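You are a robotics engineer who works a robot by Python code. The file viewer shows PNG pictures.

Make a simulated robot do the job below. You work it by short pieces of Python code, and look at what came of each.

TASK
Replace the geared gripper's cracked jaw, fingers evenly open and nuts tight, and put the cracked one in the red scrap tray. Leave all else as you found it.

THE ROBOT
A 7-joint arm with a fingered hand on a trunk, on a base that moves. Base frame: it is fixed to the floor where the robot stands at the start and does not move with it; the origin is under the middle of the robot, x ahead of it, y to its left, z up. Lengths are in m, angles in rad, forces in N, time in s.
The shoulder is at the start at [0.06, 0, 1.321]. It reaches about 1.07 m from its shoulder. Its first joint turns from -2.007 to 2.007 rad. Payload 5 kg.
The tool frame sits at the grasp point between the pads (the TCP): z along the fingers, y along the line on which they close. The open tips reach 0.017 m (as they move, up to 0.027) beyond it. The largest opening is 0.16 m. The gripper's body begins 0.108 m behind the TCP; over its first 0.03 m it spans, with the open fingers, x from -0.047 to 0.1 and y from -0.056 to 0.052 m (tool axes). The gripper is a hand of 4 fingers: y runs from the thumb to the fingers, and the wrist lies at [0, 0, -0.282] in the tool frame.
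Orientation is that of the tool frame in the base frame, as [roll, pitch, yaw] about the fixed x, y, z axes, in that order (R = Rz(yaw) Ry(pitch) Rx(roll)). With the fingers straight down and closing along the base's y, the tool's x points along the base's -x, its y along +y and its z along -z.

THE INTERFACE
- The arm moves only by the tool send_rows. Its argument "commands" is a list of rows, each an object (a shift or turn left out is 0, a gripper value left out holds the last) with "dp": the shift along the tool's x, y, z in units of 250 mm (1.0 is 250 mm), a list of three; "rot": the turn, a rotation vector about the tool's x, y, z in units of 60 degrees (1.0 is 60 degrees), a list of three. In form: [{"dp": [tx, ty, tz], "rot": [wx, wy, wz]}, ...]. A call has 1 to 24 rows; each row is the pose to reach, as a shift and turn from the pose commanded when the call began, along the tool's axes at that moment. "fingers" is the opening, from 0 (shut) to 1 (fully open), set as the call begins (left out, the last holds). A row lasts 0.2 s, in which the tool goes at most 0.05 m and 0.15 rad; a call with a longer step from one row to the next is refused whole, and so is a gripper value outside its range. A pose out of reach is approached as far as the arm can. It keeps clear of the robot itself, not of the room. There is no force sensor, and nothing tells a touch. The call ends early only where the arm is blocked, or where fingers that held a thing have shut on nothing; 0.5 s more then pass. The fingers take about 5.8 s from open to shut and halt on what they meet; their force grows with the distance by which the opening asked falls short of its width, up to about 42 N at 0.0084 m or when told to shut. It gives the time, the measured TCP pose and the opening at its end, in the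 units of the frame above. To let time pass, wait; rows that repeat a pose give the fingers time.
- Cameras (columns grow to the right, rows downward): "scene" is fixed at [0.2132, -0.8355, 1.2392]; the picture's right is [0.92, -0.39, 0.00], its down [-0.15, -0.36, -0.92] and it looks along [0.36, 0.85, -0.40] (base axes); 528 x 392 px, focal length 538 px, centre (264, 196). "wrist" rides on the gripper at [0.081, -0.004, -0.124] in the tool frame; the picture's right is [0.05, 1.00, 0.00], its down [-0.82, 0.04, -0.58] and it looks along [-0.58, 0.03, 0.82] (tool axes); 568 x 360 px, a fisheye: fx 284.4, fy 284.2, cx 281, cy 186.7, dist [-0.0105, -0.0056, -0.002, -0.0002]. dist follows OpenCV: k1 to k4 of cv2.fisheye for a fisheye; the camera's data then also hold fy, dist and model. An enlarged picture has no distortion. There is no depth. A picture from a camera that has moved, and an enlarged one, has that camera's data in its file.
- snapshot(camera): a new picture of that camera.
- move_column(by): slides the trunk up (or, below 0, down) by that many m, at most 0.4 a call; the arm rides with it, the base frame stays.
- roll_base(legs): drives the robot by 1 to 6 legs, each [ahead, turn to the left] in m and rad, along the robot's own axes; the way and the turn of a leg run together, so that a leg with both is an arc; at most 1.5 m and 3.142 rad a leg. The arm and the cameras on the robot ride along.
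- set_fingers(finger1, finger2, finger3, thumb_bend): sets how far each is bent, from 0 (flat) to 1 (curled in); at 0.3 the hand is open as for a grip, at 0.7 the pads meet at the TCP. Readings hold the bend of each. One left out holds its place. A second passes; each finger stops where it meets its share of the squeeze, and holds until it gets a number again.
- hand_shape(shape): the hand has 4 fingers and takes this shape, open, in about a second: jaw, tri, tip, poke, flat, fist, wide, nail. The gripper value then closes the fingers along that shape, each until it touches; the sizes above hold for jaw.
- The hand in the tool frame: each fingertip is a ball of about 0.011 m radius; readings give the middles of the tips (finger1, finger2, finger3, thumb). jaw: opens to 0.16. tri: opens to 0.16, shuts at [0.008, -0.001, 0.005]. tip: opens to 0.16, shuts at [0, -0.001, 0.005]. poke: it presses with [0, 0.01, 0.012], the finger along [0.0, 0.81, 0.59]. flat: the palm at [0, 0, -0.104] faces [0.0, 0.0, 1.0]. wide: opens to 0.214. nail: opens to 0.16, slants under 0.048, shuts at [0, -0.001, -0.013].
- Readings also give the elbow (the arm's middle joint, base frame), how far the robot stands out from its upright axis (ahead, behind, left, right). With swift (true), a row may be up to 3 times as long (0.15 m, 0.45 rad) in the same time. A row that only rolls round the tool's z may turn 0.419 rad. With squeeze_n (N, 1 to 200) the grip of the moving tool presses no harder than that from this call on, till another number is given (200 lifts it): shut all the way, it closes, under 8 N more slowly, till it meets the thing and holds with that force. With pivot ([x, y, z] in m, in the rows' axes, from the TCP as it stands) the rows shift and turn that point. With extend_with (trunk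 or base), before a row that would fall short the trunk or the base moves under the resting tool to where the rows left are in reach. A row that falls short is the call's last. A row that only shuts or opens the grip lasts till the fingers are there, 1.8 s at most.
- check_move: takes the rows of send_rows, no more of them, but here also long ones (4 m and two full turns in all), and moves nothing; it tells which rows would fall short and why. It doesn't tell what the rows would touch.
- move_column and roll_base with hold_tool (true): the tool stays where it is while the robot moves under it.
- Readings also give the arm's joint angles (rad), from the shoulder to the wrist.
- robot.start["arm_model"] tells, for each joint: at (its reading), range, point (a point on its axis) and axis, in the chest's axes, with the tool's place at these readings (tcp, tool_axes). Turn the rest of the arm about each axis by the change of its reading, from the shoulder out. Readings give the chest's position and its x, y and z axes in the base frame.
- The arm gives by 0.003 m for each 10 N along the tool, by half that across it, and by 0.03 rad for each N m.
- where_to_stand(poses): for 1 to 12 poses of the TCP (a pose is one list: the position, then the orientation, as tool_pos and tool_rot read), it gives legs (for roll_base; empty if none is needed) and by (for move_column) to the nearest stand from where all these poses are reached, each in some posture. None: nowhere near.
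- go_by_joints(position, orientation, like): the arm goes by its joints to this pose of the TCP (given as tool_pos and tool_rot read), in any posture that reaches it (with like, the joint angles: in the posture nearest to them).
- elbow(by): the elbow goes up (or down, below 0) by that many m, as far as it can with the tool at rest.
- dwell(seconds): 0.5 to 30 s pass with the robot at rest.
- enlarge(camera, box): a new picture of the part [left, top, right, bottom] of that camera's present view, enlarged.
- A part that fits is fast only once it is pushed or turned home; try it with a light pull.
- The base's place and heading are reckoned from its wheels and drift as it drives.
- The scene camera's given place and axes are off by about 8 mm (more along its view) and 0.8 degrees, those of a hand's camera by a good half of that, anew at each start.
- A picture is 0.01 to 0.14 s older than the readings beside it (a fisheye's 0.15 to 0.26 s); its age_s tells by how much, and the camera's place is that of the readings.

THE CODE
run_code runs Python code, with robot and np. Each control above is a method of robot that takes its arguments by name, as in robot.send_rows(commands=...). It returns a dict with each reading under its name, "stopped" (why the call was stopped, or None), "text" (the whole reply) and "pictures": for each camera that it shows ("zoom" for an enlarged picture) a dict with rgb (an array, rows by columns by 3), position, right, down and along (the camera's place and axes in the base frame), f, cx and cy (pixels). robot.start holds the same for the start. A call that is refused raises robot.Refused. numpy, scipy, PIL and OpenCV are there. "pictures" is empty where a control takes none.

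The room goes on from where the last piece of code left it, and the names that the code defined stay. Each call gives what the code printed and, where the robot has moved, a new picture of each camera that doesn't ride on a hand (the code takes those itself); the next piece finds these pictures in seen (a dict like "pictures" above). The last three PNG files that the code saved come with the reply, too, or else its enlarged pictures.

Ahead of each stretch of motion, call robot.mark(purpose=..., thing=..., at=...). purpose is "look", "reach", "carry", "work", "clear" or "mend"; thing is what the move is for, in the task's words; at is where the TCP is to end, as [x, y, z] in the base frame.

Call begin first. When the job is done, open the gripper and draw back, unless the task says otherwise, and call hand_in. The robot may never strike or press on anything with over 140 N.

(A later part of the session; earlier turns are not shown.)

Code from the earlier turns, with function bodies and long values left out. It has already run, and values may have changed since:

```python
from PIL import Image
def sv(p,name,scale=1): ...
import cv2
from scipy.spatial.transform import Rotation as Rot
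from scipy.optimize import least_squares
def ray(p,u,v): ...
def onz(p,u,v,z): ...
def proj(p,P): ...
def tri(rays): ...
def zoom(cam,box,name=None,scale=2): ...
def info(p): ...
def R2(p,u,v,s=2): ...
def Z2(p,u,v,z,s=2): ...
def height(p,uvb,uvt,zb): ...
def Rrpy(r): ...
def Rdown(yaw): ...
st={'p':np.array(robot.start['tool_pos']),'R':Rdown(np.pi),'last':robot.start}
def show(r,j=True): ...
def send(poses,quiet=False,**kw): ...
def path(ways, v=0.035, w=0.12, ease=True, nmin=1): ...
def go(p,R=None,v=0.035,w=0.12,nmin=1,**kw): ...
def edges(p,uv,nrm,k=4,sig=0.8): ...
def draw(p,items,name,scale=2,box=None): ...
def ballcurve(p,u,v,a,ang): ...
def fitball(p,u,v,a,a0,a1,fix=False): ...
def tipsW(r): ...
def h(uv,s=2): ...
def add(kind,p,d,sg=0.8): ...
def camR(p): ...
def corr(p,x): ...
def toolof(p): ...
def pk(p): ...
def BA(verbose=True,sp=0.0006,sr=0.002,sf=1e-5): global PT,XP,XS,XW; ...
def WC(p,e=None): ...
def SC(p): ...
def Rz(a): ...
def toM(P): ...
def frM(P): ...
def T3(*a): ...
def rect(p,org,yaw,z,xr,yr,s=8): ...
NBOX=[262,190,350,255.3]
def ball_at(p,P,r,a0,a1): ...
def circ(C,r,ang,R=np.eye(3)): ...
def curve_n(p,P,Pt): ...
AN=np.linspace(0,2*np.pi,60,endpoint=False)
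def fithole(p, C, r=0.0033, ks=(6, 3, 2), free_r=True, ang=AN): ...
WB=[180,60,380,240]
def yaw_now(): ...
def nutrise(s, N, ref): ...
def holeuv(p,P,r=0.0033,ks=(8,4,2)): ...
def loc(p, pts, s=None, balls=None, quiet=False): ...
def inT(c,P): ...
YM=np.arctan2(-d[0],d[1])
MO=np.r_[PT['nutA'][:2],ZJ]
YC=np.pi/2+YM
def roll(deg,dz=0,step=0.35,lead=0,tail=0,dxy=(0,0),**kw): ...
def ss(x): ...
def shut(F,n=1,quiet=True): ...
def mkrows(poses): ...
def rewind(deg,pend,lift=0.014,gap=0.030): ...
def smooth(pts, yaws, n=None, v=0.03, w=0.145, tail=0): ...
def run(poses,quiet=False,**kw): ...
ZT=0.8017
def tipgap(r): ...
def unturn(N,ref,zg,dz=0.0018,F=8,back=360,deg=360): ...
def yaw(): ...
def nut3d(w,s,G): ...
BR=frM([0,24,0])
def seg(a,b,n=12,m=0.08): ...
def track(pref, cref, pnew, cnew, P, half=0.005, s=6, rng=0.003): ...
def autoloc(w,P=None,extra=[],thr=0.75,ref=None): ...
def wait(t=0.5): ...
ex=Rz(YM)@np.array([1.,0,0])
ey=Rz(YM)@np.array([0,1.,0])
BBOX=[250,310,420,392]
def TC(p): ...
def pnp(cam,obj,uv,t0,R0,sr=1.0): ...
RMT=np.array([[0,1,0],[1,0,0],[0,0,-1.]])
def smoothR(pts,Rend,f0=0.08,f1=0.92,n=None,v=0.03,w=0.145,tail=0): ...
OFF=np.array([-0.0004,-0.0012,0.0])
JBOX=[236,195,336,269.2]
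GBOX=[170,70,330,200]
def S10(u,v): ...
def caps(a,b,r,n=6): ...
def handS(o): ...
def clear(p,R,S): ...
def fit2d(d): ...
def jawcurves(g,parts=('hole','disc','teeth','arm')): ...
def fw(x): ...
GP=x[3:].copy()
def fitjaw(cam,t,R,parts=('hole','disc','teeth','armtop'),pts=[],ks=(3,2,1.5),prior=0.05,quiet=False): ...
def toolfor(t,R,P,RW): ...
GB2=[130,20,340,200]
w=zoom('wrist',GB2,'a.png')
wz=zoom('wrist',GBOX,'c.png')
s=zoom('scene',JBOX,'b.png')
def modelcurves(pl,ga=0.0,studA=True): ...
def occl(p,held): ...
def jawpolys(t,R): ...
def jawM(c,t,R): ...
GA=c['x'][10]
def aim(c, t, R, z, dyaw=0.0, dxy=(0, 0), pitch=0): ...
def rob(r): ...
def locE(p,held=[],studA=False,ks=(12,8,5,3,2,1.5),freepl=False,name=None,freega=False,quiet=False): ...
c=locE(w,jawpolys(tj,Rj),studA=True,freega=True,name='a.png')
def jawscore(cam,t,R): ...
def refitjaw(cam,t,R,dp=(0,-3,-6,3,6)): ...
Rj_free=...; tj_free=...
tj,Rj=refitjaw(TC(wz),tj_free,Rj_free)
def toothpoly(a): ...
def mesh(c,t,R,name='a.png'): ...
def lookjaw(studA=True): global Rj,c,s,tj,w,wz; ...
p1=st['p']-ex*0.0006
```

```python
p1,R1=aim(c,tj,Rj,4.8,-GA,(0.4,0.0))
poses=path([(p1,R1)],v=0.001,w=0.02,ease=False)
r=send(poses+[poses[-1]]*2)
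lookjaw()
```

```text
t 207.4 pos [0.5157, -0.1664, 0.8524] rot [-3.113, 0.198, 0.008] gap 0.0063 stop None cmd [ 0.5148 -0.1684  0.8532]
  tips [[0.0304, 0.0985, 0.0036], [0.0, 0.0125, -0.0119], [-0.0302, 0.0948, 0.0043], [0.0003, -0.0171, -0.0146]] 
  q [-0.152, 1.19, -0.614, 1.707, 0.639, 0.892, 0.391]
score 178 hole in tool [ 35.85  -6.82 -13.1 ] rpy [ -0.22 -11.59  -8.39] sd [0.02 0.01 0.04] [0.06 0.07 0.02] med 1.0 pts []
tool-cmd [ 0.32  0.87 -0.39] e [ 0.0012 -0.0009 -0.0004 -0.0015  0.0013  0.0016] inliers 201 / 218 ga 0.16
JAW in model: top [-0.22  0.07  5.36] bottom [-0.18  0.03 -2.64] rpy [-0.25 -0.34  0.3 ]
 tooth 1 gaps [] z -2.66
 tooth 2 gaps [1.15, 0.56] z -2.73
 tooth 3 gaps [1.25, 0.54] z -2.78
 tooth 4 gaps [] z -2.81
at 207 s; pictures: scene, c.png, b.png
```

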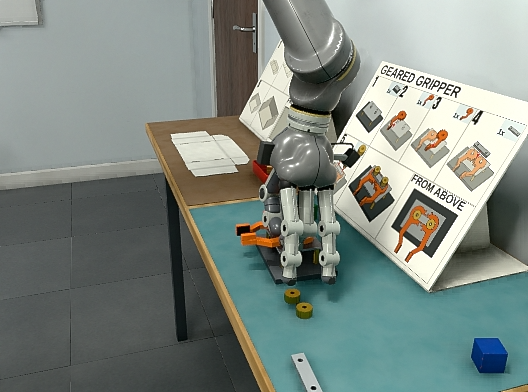

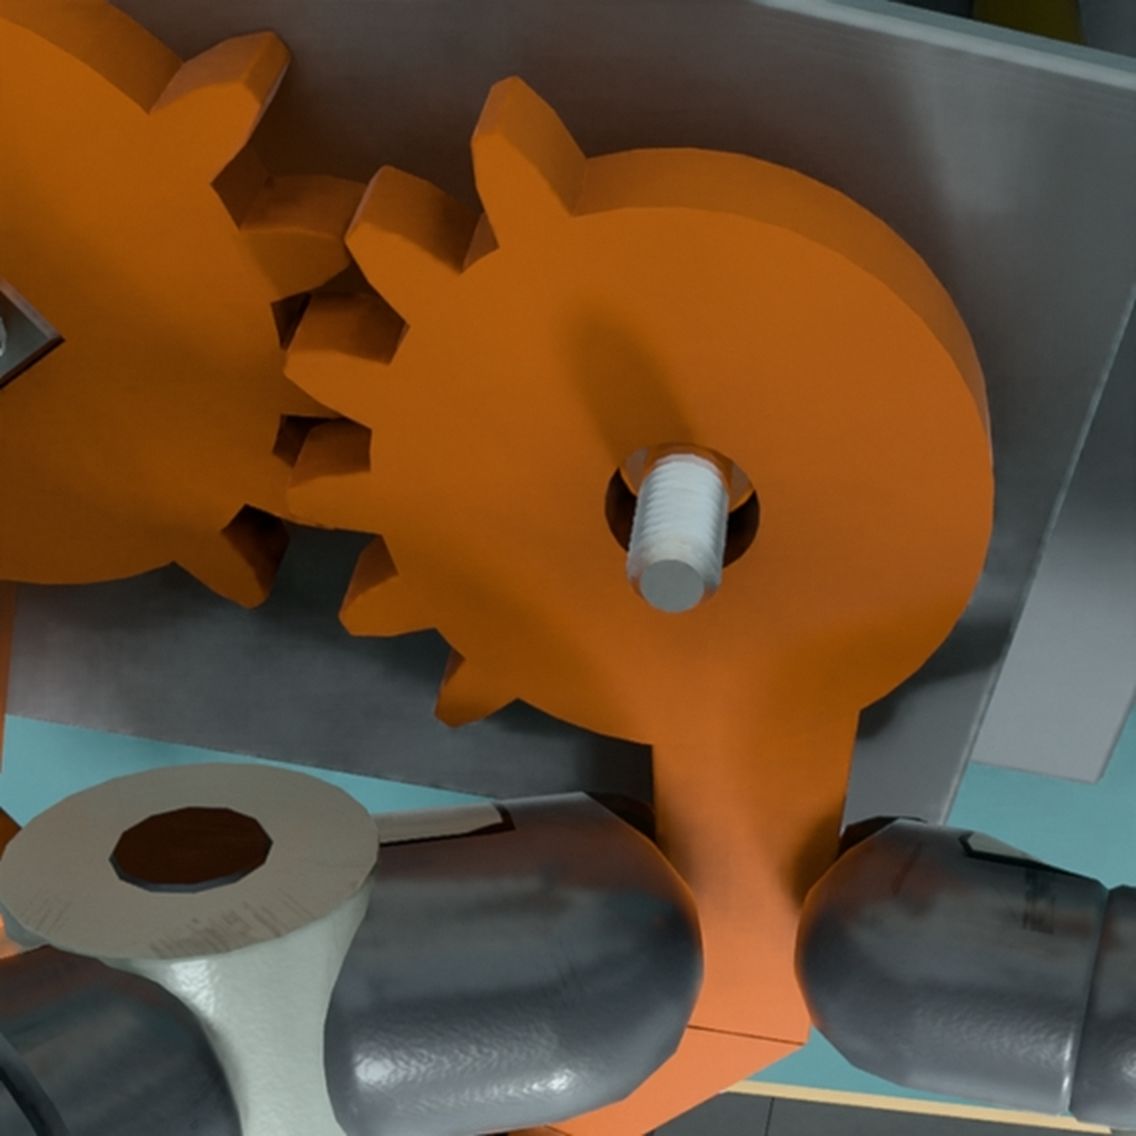

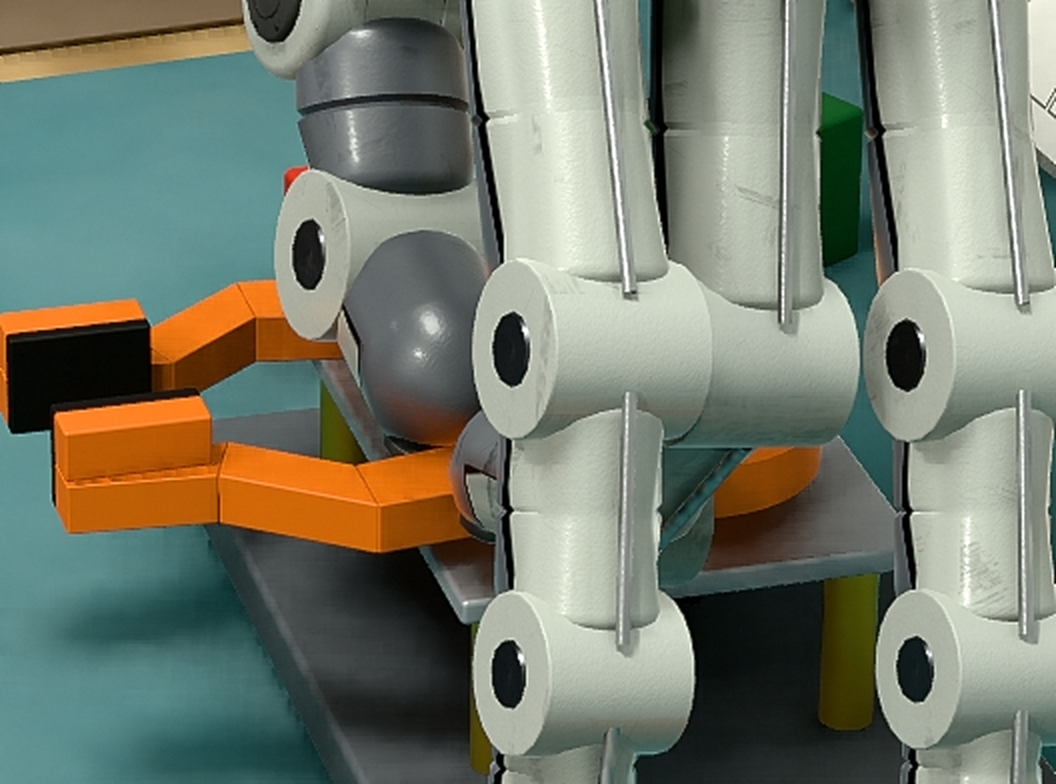

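```python
p1,R1=aim(c,tj,Rj,0.0,-GA,(-0.05,0.0))
poses=path([(p1,R1)],v=0.0015,w=0.02,ease=False)
r=send(poses+[poses[-1]]*2)
lookjaw()
```

```text
t 208.7 pos [0.5144, -0.1664, 0.8496] rot [-3.112, 0.195, -0.003] gap 0.0063 stop None cmd [ 0.5149 -0.1681  0.848 ]
  tips [[0.0304, 0.0985, 0.0036], [0.0, 0.0125, -0.0119], [-0.0302, 0.0948, 0.0043], [0.0003, -0.0171, -0.0146]] 
  q [-0.148, 1.199, -0.611, 1.702, 0.646, 0.888, 0.398]
score 181 hole in tool [ 35.9   -6.83 -12.97] rpy [ -0.27 -11.26  -8.39] sd [0.02 0.01 0.05] [0.06 0.05 0.02] med 0.98 pts []
tool-cmd [0.76 0.88 0.06] e [ 0.0014 -0.0007 -0.0005 -0.0013 -0.0008  0.0031] inliers 205 / 214 ga 0.23
JAW in model: top [0.38 0.1  0.45] bottom [ 0.38  0.05 -7.55] rpy [-0.37  0.03 -0.15]
 tooth 1 gaps [] z -7.69
 tooth 2 gaps [0.56, 1.22] z -7.71
 tooth 3 gaps [0.57, 1.12] z -7.7
 tooth 4 gaps [] z -7.67
at 209 s; pictures: scene, c.png, b.png
```

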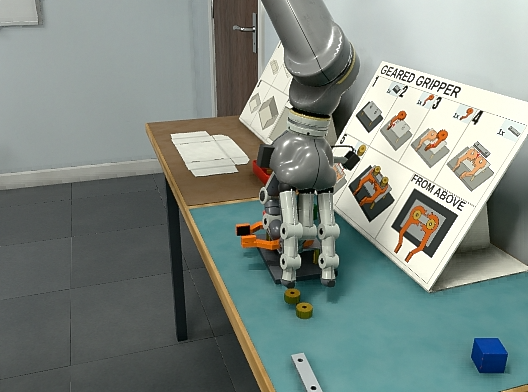

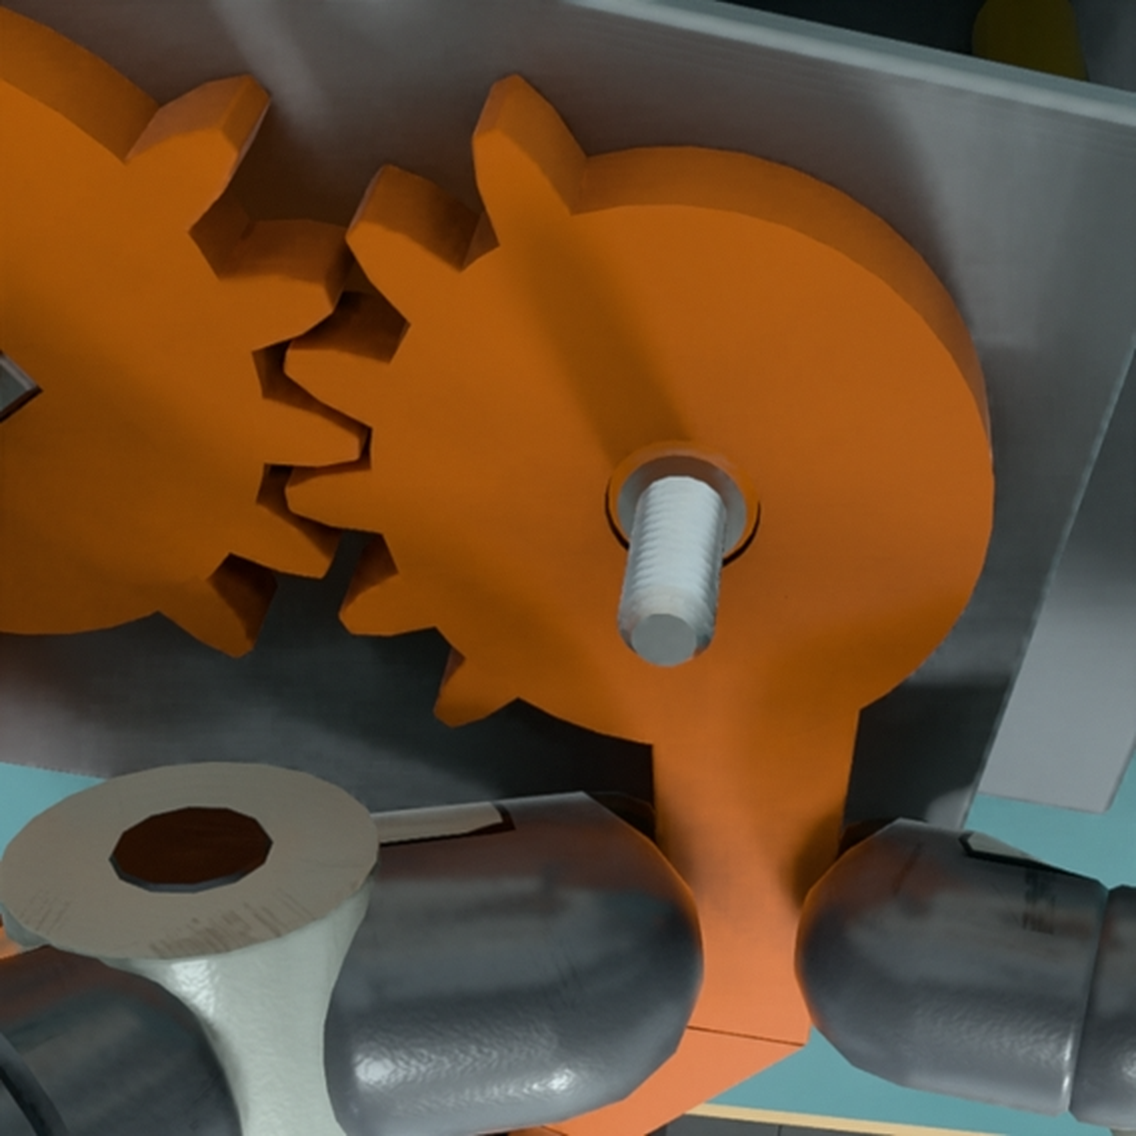

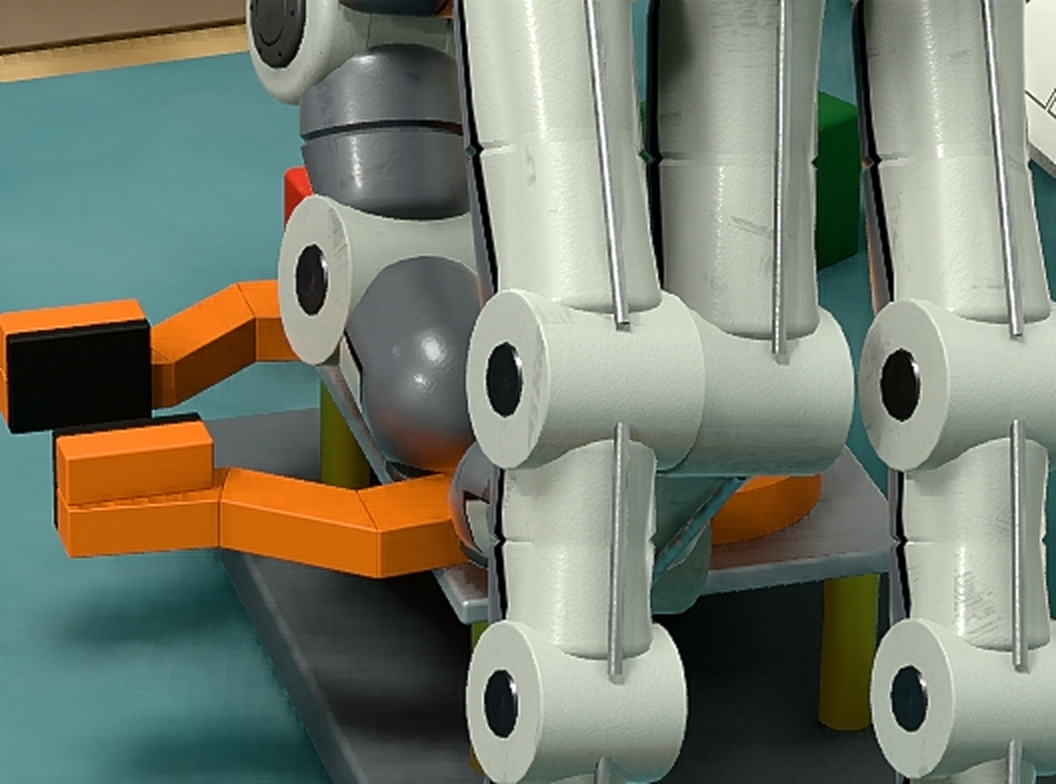

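```python
robot.mark(purpose='clear',thing='new jaw',at=(st['p']+[0,0,0.022]).tolist())
r=send([(st['p'],st['R'])]*2+[(st['p']+[0,0,z],st['R']) for z in(0.003,0.010,0.018,0.022,0.022)],fingers=0.025/0.16)
w=zoom('wrist',[130,40,350,290],'a.png'); s=zoom('scene',JBOX,'b.png')
c=WC(w,np.zeros(6)); t1,R1=c['R'].T@(MO-c['t']),c['R'].T@Rz(YM)
c=locE(w,jawpolys(t1,R1),studA=True,freega=True); t1,R1=c['R'].T@(MO-c['t']),c['R'].T@Rz(YM)
t1,R1=fitjaw(TC(w),t1,R1,parts=('hole','disc','teeth','arm')); jawM(c,t1,R1)
sb=zoom('scene',[265,327,353,392],'c.png')
```

```text
t 211.1 pos [0.514, -0.1658, 0.8718] rot [-3.109, 0.203, -0.001] gap 0.0252 stop None cmd [ 0.5149 -0.1681  0.87  ]
  tips [[0.0297, 0.1251, -0.0152], [0.0001, 0.0226, -0.0119], [-0.03, 0.1248, -0.0155], [0.0002, -0.0244, -0.0132]] 
  q [-0.164, 1.157, -0.632, 1.724, 0.609, 0.923, 0.4]
tool-cmd [ 0.36  1.65 -1.2 ] e [ 0.0019 -0.0011 -0.0028 -0.0012 -0.0005  0.0018] inliers 228 / 244 ga 0.16
hole in tool [40.32 -5.66  7.53] rpy [  0.06 -11.72  -8.65] sd [0.02 0.01 0.07] [0.08 0.1  0.02] med 0.08 pts []
JAW in model: top [ 0.21  0.26 -0.03] bottom [ 0.22  0.28 -8.03] rpy [ 0.1  -0.02 -0.48]
at 211 s; pictures: scene, a.png, b.png, c.png
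```

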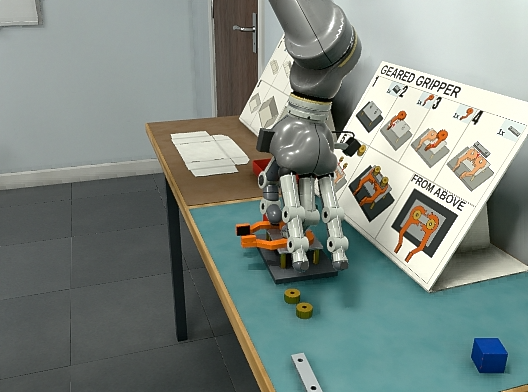

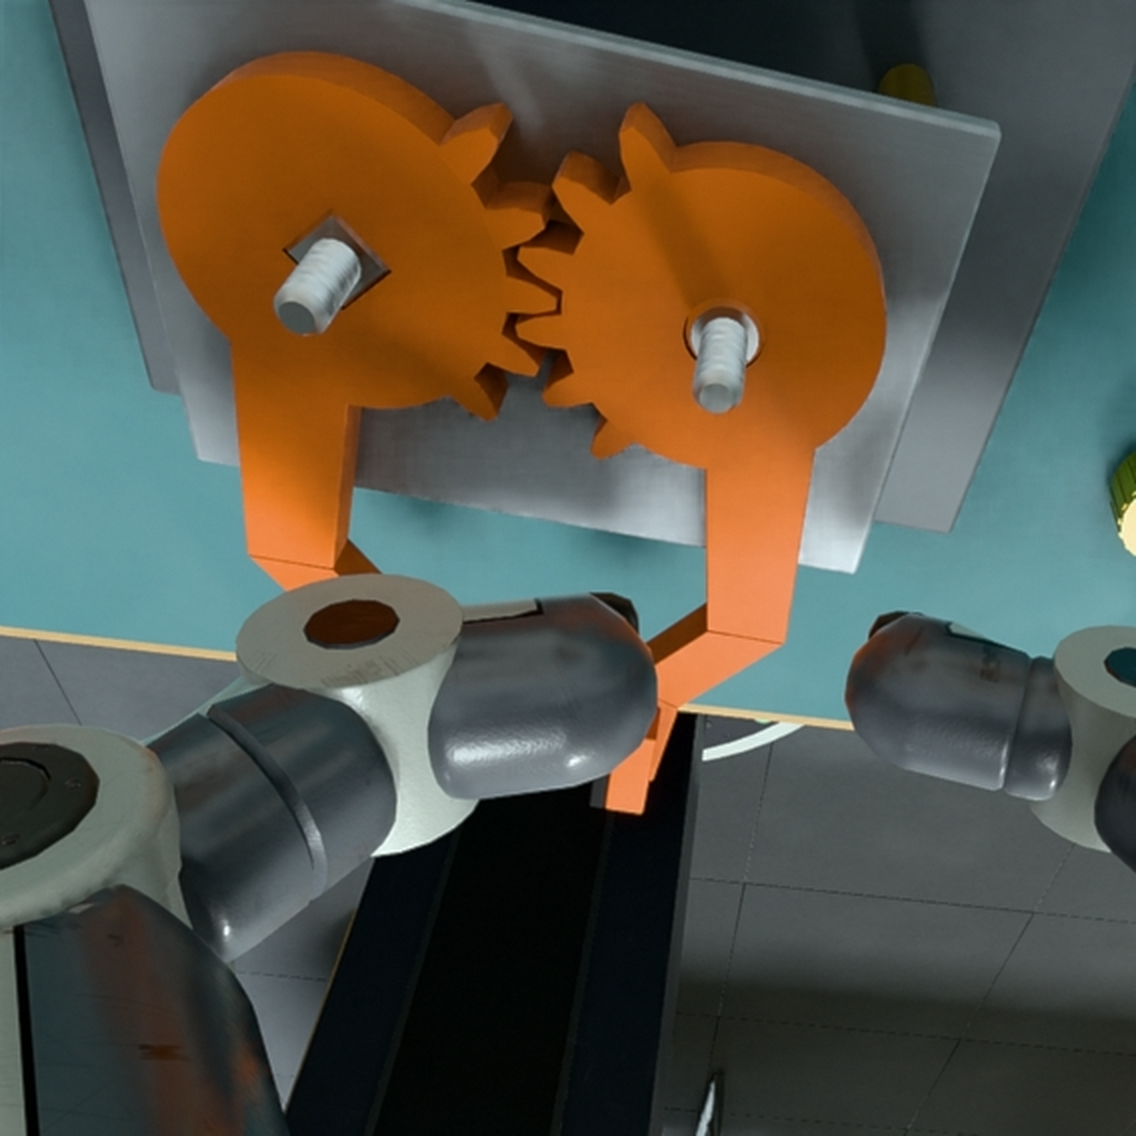

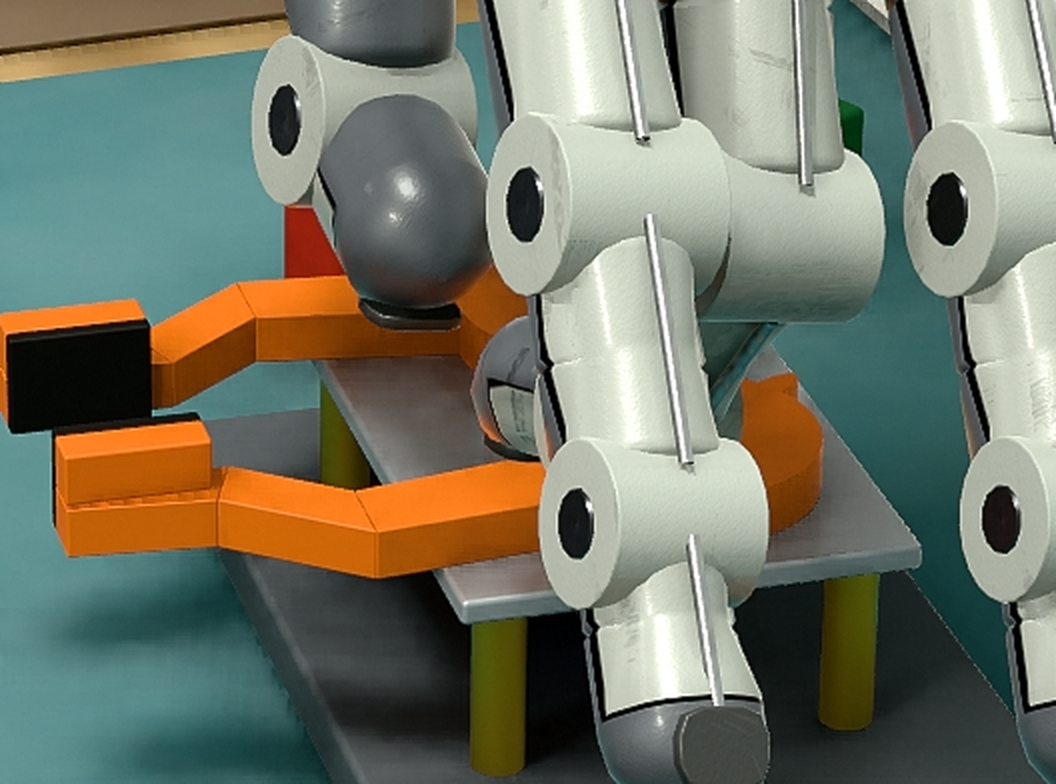

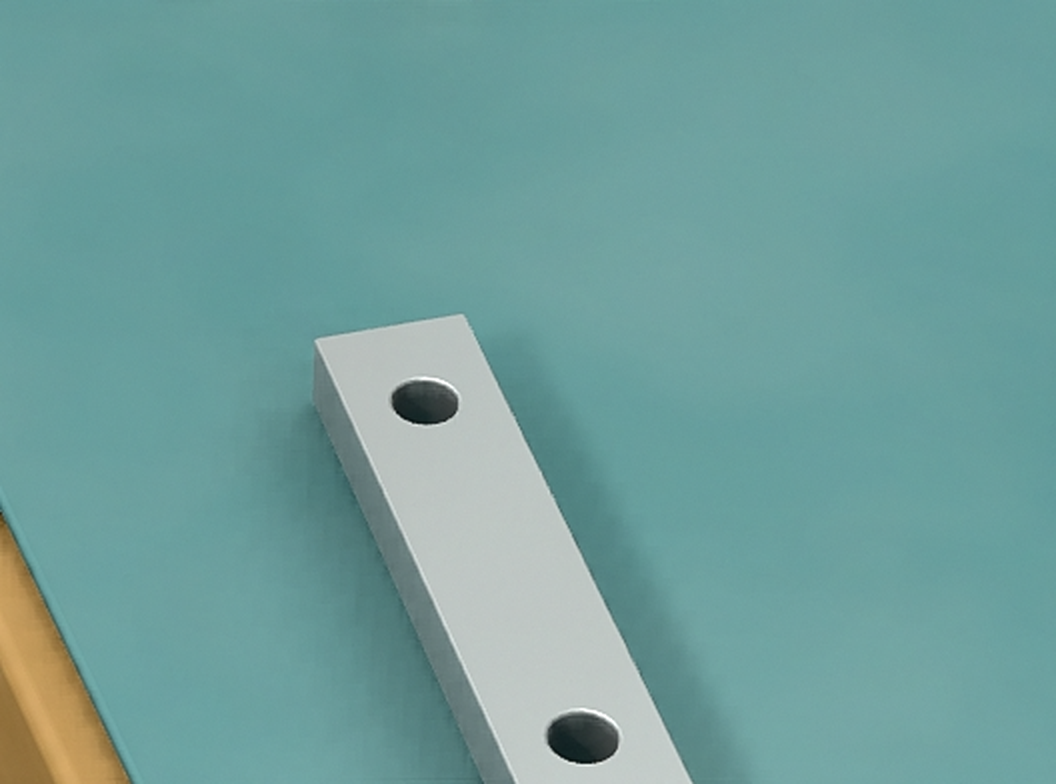

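```python
cs=SC(sb); h1,h2=Z2(cs,425,401,ZT+0.008),Z2(cs,583,736,ZT+0.008); print(h1,h2,np.linalg.norm(h1-h2)); d=h1-h2; yb=np.arctan2(-d[0],d[1]); print(yb)
RB=Rdown(np.pi/2+yb); pBm=np.r_[(h1+h2)[:2]/2,ZT]-RB@[0,-0.0006,0]
robot.mark(purpose='reach',thing='bridge',at=pBm.tolist())
p0=st['p']; pe=pBm+OFF+[0,0,0.013]
poses=smoothR([p0+[0,-0.02,0.03],pe+[0.01,0.04,0.09],pe+[0,0,0.05],pe],RB,0.05,0.9,tail=1); print(np.array([p for p,R in poses])[::2].round(3))
r=run(poses,fingers=0.026/0.16)
w=zoom('wrist',WB,'a.png'); s=zoom('scene',BBOX,'b.png',1)
c=WC(w); q1,q2=[fithole(c,P,0.0036,ks=(12,6,3,2)) for P in(h1,h2)]; print(q1,q2,inT(c,q1[0]),inT(c,q2[0]))
```

```text
[ 0.4470432  -0.37537444  0.8097    ] [ 0.43984661 -0.42289122  0.8097    ] 0.04805866977836956
-0.15031146785616487
[[ 0.515 -0.17   0.872]
 [ 0.509 -0.192  0.883]
 [ 0.495 -0.239  0.89 ]
 [ 0.478 -0.293  0.889]
 [ 0.462 -0.341  0.88 ]
 [ 0.451 -0.376  0.863]
 [ 0.445 -0.395  0.84 ]
 [ 0.444 -0.4    0.818]
 [ 0.444 -0.4    0.815]]
t 214.6 pos [0.4446, -0.3992, 0.8159] rot [-3.137, -0.002, 1.42] gap 0.0252 stop None cmd [ 0.4436 -0.4004  0.8147]
  tips [[0.0297, 0.1251, -0.0152], [0.0001, 0.0226, -0.0119], [-0.03, 0.1248, -0.0155], [0.0, -0.0264, -0.0141]] 
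  q [0.665, 1.154, -0.18, 1.604, 0.278, 0.492, -1.084]
(array([ 0.44786822, -0.37390138,  0.8097    ]), np.float64(3.2696396350460115), 0.2398647381483318) (array([ 0.44083007, -0.42080637,  0.8097    ]), np.float64(3.2863561762595914), 0.018233035839638898) [26.08 -0.53  6.09] [-21.35  -0.49   6.01]
at 215 s; pictures: scene, a.png, b.png
```

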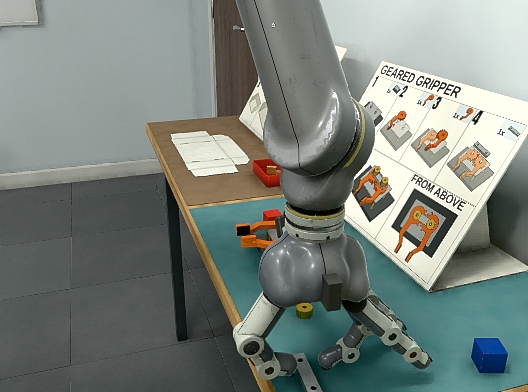

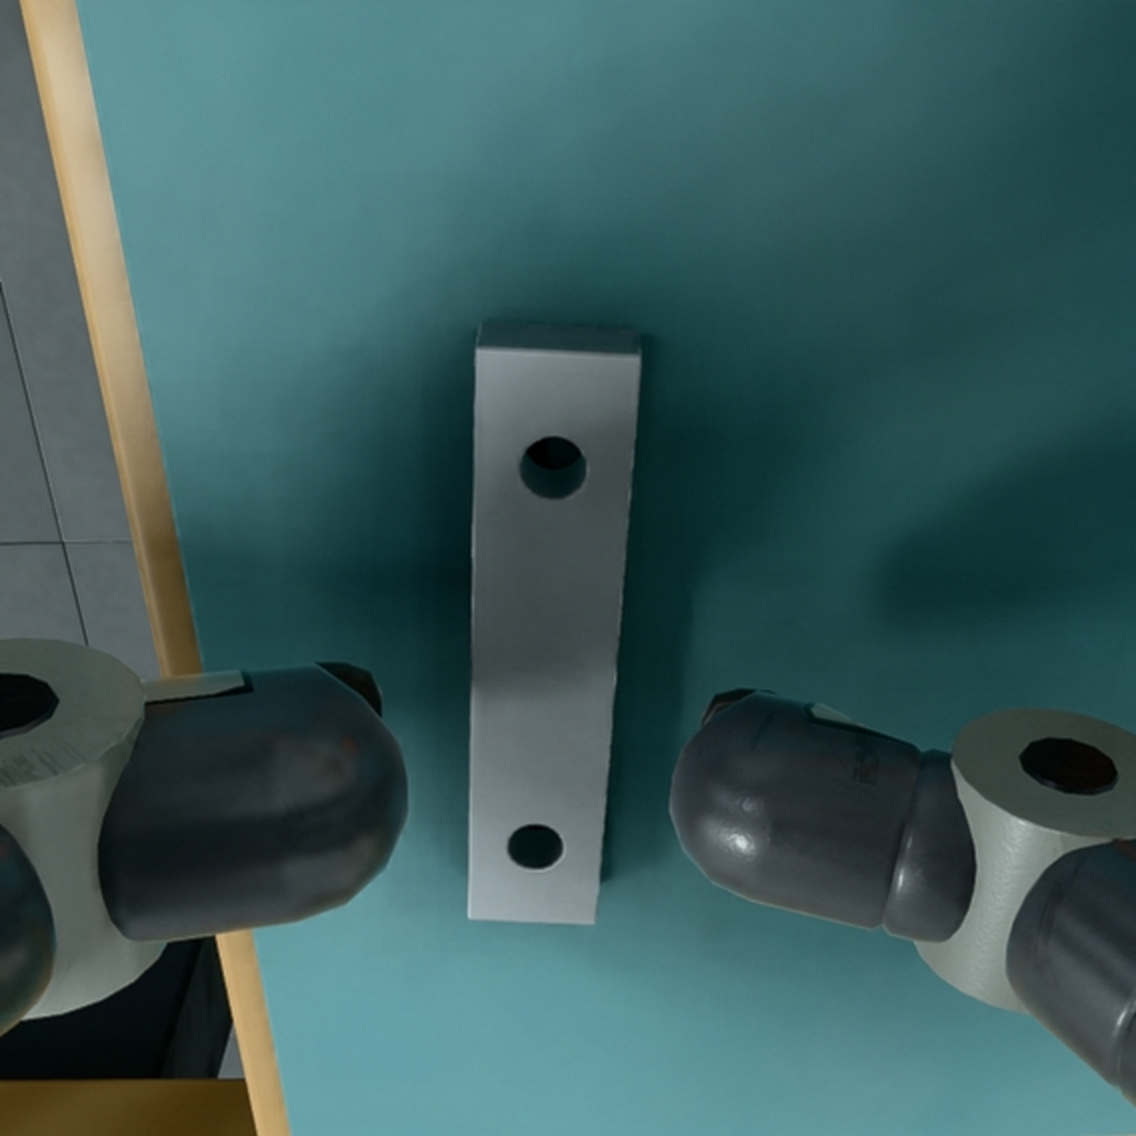

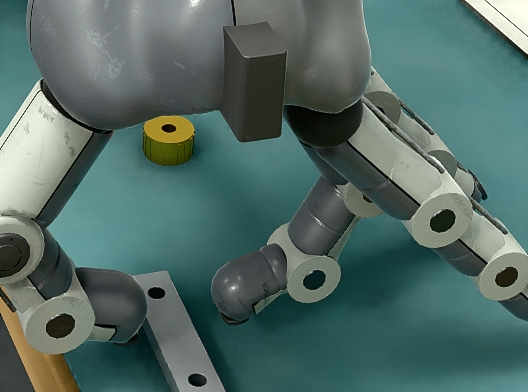

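```python
pg=np.r_[(st['p']+RB@[0.0014,0.0003,0])[:2],ZT-0.0005]
r=send(path([(pg,RB)],v=0.006))
robot.mark(purpose='carry',thing='bridge',at=(BR+[0,0,0.003]).tolist())
r=send([(pg+[0,0,z],RB) for z in(0,0,0.002,0.007,0.014,0.021,0.025,0.025)],fingers=0,squeeze_n=12)
w=zoom('wrist',WB,'a.png'); s=zoom('scene',BBOX,'b.png')
```

```text
t 216.1 pos [0.4443, -0.398, 0.8015] rot [-3.139, -0.002, 1.419] gap 0.0252 stop None cmd [ 0.4441 -0.3991  0.8012]
  tips [[0.0297, 0.1251, -0.0152], [0.0001, 0.0226, -0.0119], [-0.03, 0.1248, -0.0155], [0.0, -0.0264, -0.0141]] 
  q [0.668, 1.182, -0.171, 1.592, 0.286, 0.471, -1.077]
t 218.8 pos [0.4456, -0.3973, 0.8282] rot [-3.139, -0.002, 1.419] gap 0.0061 stop None cmd [ 0.4441 -0.3991  0.8262]
  tips [[0.0297, 0.0972, 0.0028], [-0.0007, 0.0125, -0.0113], [-0.0304, 0.1037, 0.0006], [-0.0006, -0.0179, -0.0124]] 
  q [0.661, 1.126, -0.182, 1.627, 0.269, 0.499, -1.079]
at 219 s; pictures: scene, a.png, b.png
```

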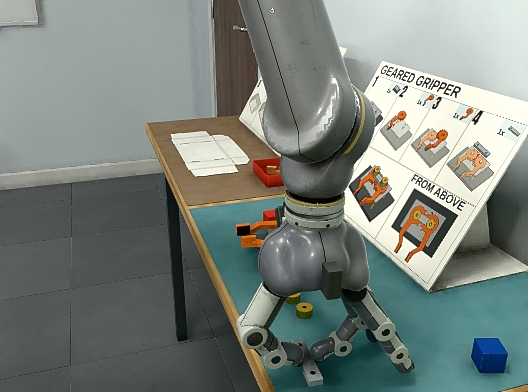

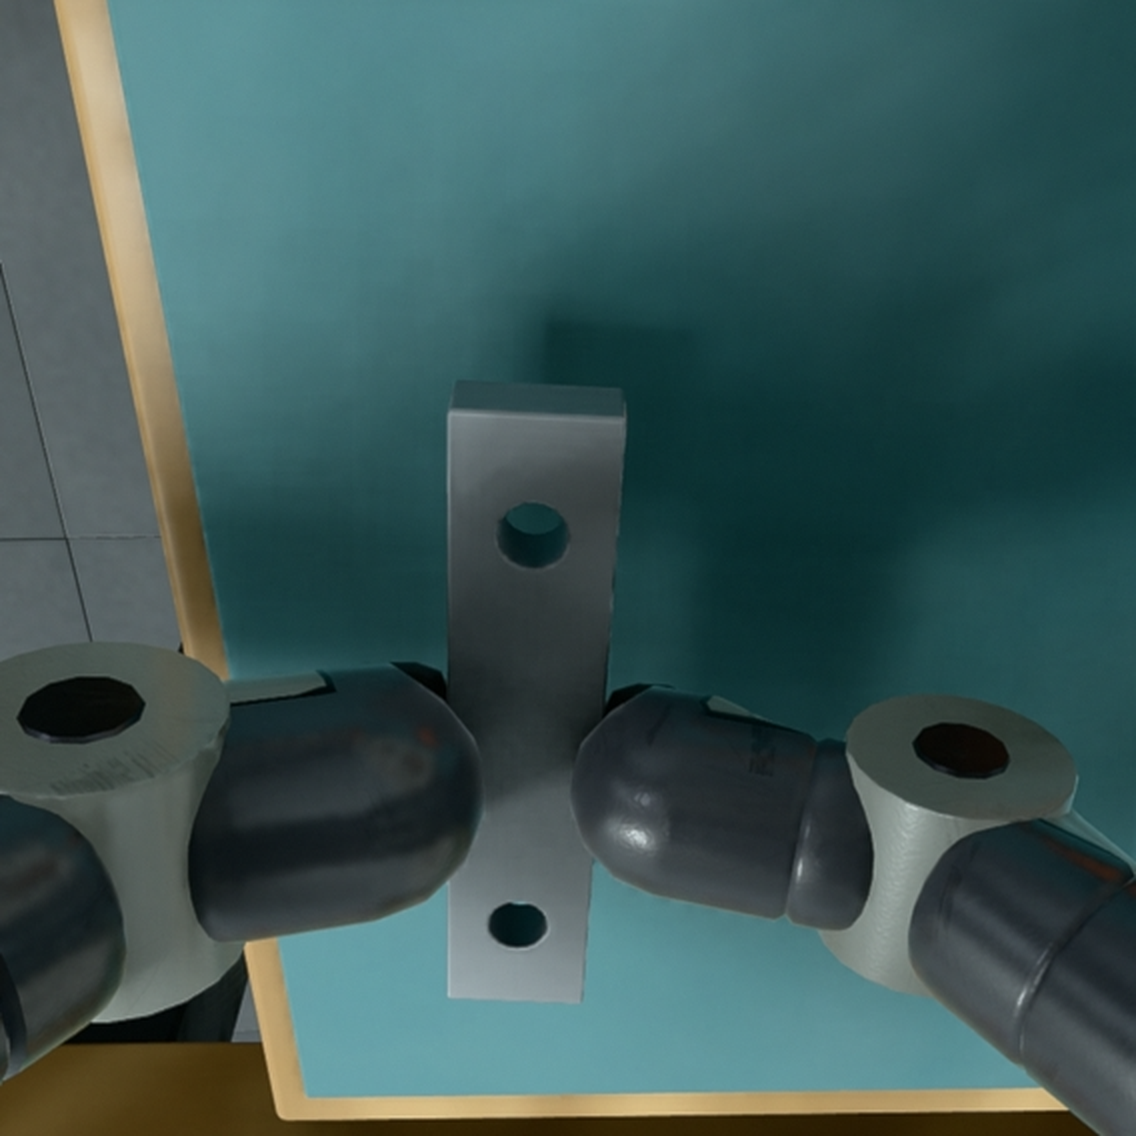

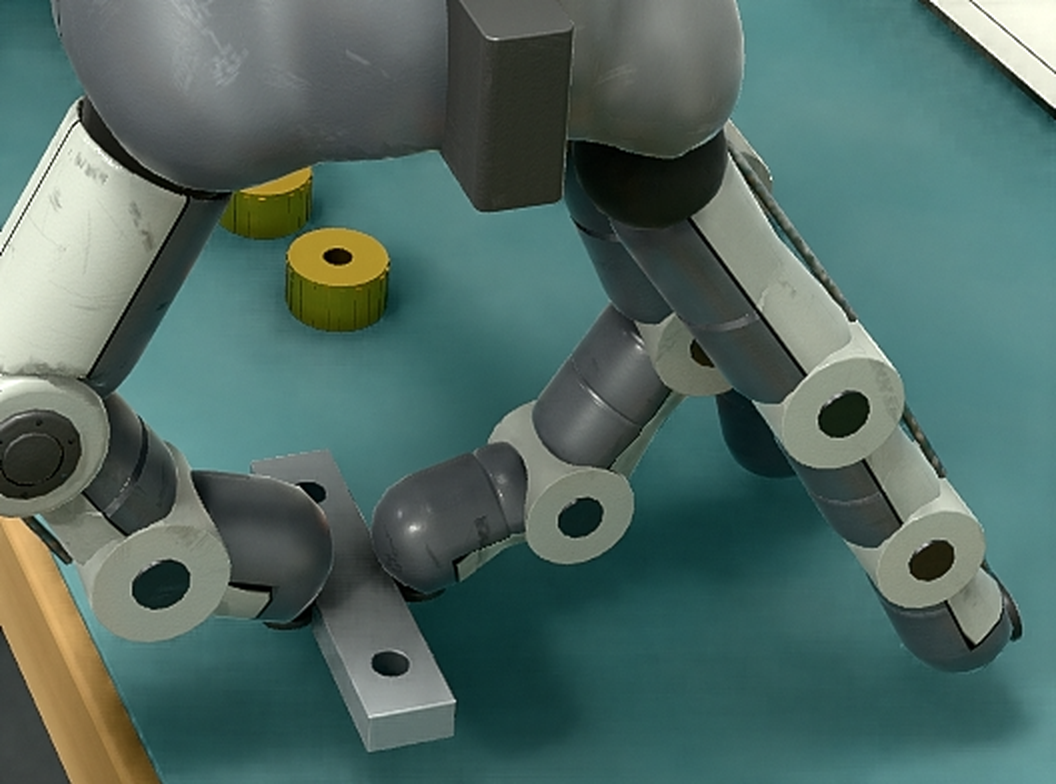

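```python
def bridgecurves():
    P=[];Q=[]; a=np.linspace(0,2*np.pi,30,endpoint=False)
    for y in(24,-24): P.append(circ([0,y,0],3.32,a)); Q.append(circ([0,y,0],3.32,a+.01))
    b=7.93
    for u,v,n in(((-b,8,0),(-b,35,0),14),((b,8,0),(b,35,0),14),((-b,-22,0),(-b,-35,0),8),((b,-22,0),(b,-35,0),8),((-b,-35.95,0),(b,-35.95,0),10),((-b,35.95,-7.9),(b,35.95,-7.9),10),((-b,36,0),(-b,36,-8),4),((b,36,0),(b,36,-8),4)):
        p,q=seg(u,v,n,0.1); P.append(p); Q.append(q)
    a=np.radians(np.linspace(-135,-45,10)); P.append(circ([0,24,-7.95],3.32,a)); Q.append(circ([0,24,-7.95],3.32,a+.01))
    return np.vstack(P)/1000,np.vstack(Q)/1000
def fitobj(cam,PQ,t,R,ks=(8,5,3,2,1.5),pts=[],prior=0.1):
    P,Q=PQ; x=np.zeros(6)
    def tf(x,P): return t+x[:3]+np.atleast_2d(P)@(Rot.from_rotvec(x[3:]).as_matrix()@R).T
    for k in ks:
        a,n=curve_n(cam,tf(x,P),tf(x,Q)); e,g=edges(cam,a,n,k); ok=(g>1.2)&(a.min(1)>3)&(a.max(1)<564)
        f=lambda x:np.concatenate([rob(((proj(cam,tf(x,P))-e)*n).sum(1)[ok]/max(0.3,k/3))]+[(proj(cm,tf(x,np.array(p)/1000))[0]-uv)/0.5 for cm,p,uv in pts]+[x[3:]/prior])
        z=least_squares(f,x,x_scale=[.001]*3+[.02]*3); x=z.x
    return t+x[:3],Rot.from_rotvec(x[3:]).as_matrix()@R,int((np.abs(z.fun[:ok.sum()])<0.8).sum()),int(ok.sum())
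BC=bridgecurves()
tb,Rb,a_,b_=fitobj(TC(w),BC,np.array([0,-0.002,-0.0048]),RMT); print((tb*1000).round(2),Rot.from_matrix(RMT.T@Rb).as_euler('xyz',degrees=True).round(2),a_,b_)
pI,RI=toolfor(tb,Rb,frM([0,24,26.0]),Rz(YM)); print(pI,Rot.from_matrix(RI).as_euler('xyz'))
assert np.linalg.norm(Rot.from_matrix(RI@Rdown(YC).T).as_rotvec())<0.09
p0=st['p']; pe=pI+OFF
poses=smoothR([p0+[0,0.005,0.06],pe+[-0.03,-0.10,0.045],pe+[0,0,0.03],pe],RI,0.15,0.85,v=0.028,tail=2)
print(np.array([toM(p) for p,R in poses])[::2].round(0))
r=run(poses)
BB1=[140,30,350,240]; BB2=[210,115,340,245]
w=zoom('wrist',BB1,'a.png'); wz=zoom('wrist',BB2,'c.png'); s=zoom('scene',NBOX,'b.png')
```

```text
[-0.38 -2.2  -4.54] [-0.16 -0.88  0.09] 90 138
[ 0.55878772 -0.1371328   0.87501117] [-3.126267   -0.00279329  1.42064474]
[[ -72. -251.  -25.]
 [ -70. -241.   -6.]
 [ -59. -209.   17.]
 [ -45. -164.   34.]
 [ -31. -113.   44.]
 [ -17.  -64.   48.]
 [  -7.  -22.   45.]
 [  -1.    8.   38.]
 [   2.   22.   26.]
 [   2.   23.   21.]
 [   2.   23.   21.]]
t 223.1 pos [0.5589, -0.1367, 0.8763] rot [-3.13, -0.002, 1.418] gap 0.0061 stop None cmd [ 0.5584 -0.1383  0.875 ]
  tips [[0.0303, 0.0944, 0.004], [-0.0007, 0.0125, -0.0113], [-0.0299, 0.0947, 0.0053], [-0.0006, -0.0179, -0.0124]] 
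  q [0.073, 0.983, -0.236, 1.803, 0.367, 0.494, -0.635]
at 223 s; pictures: scene, a.png, c.png, b.png
```

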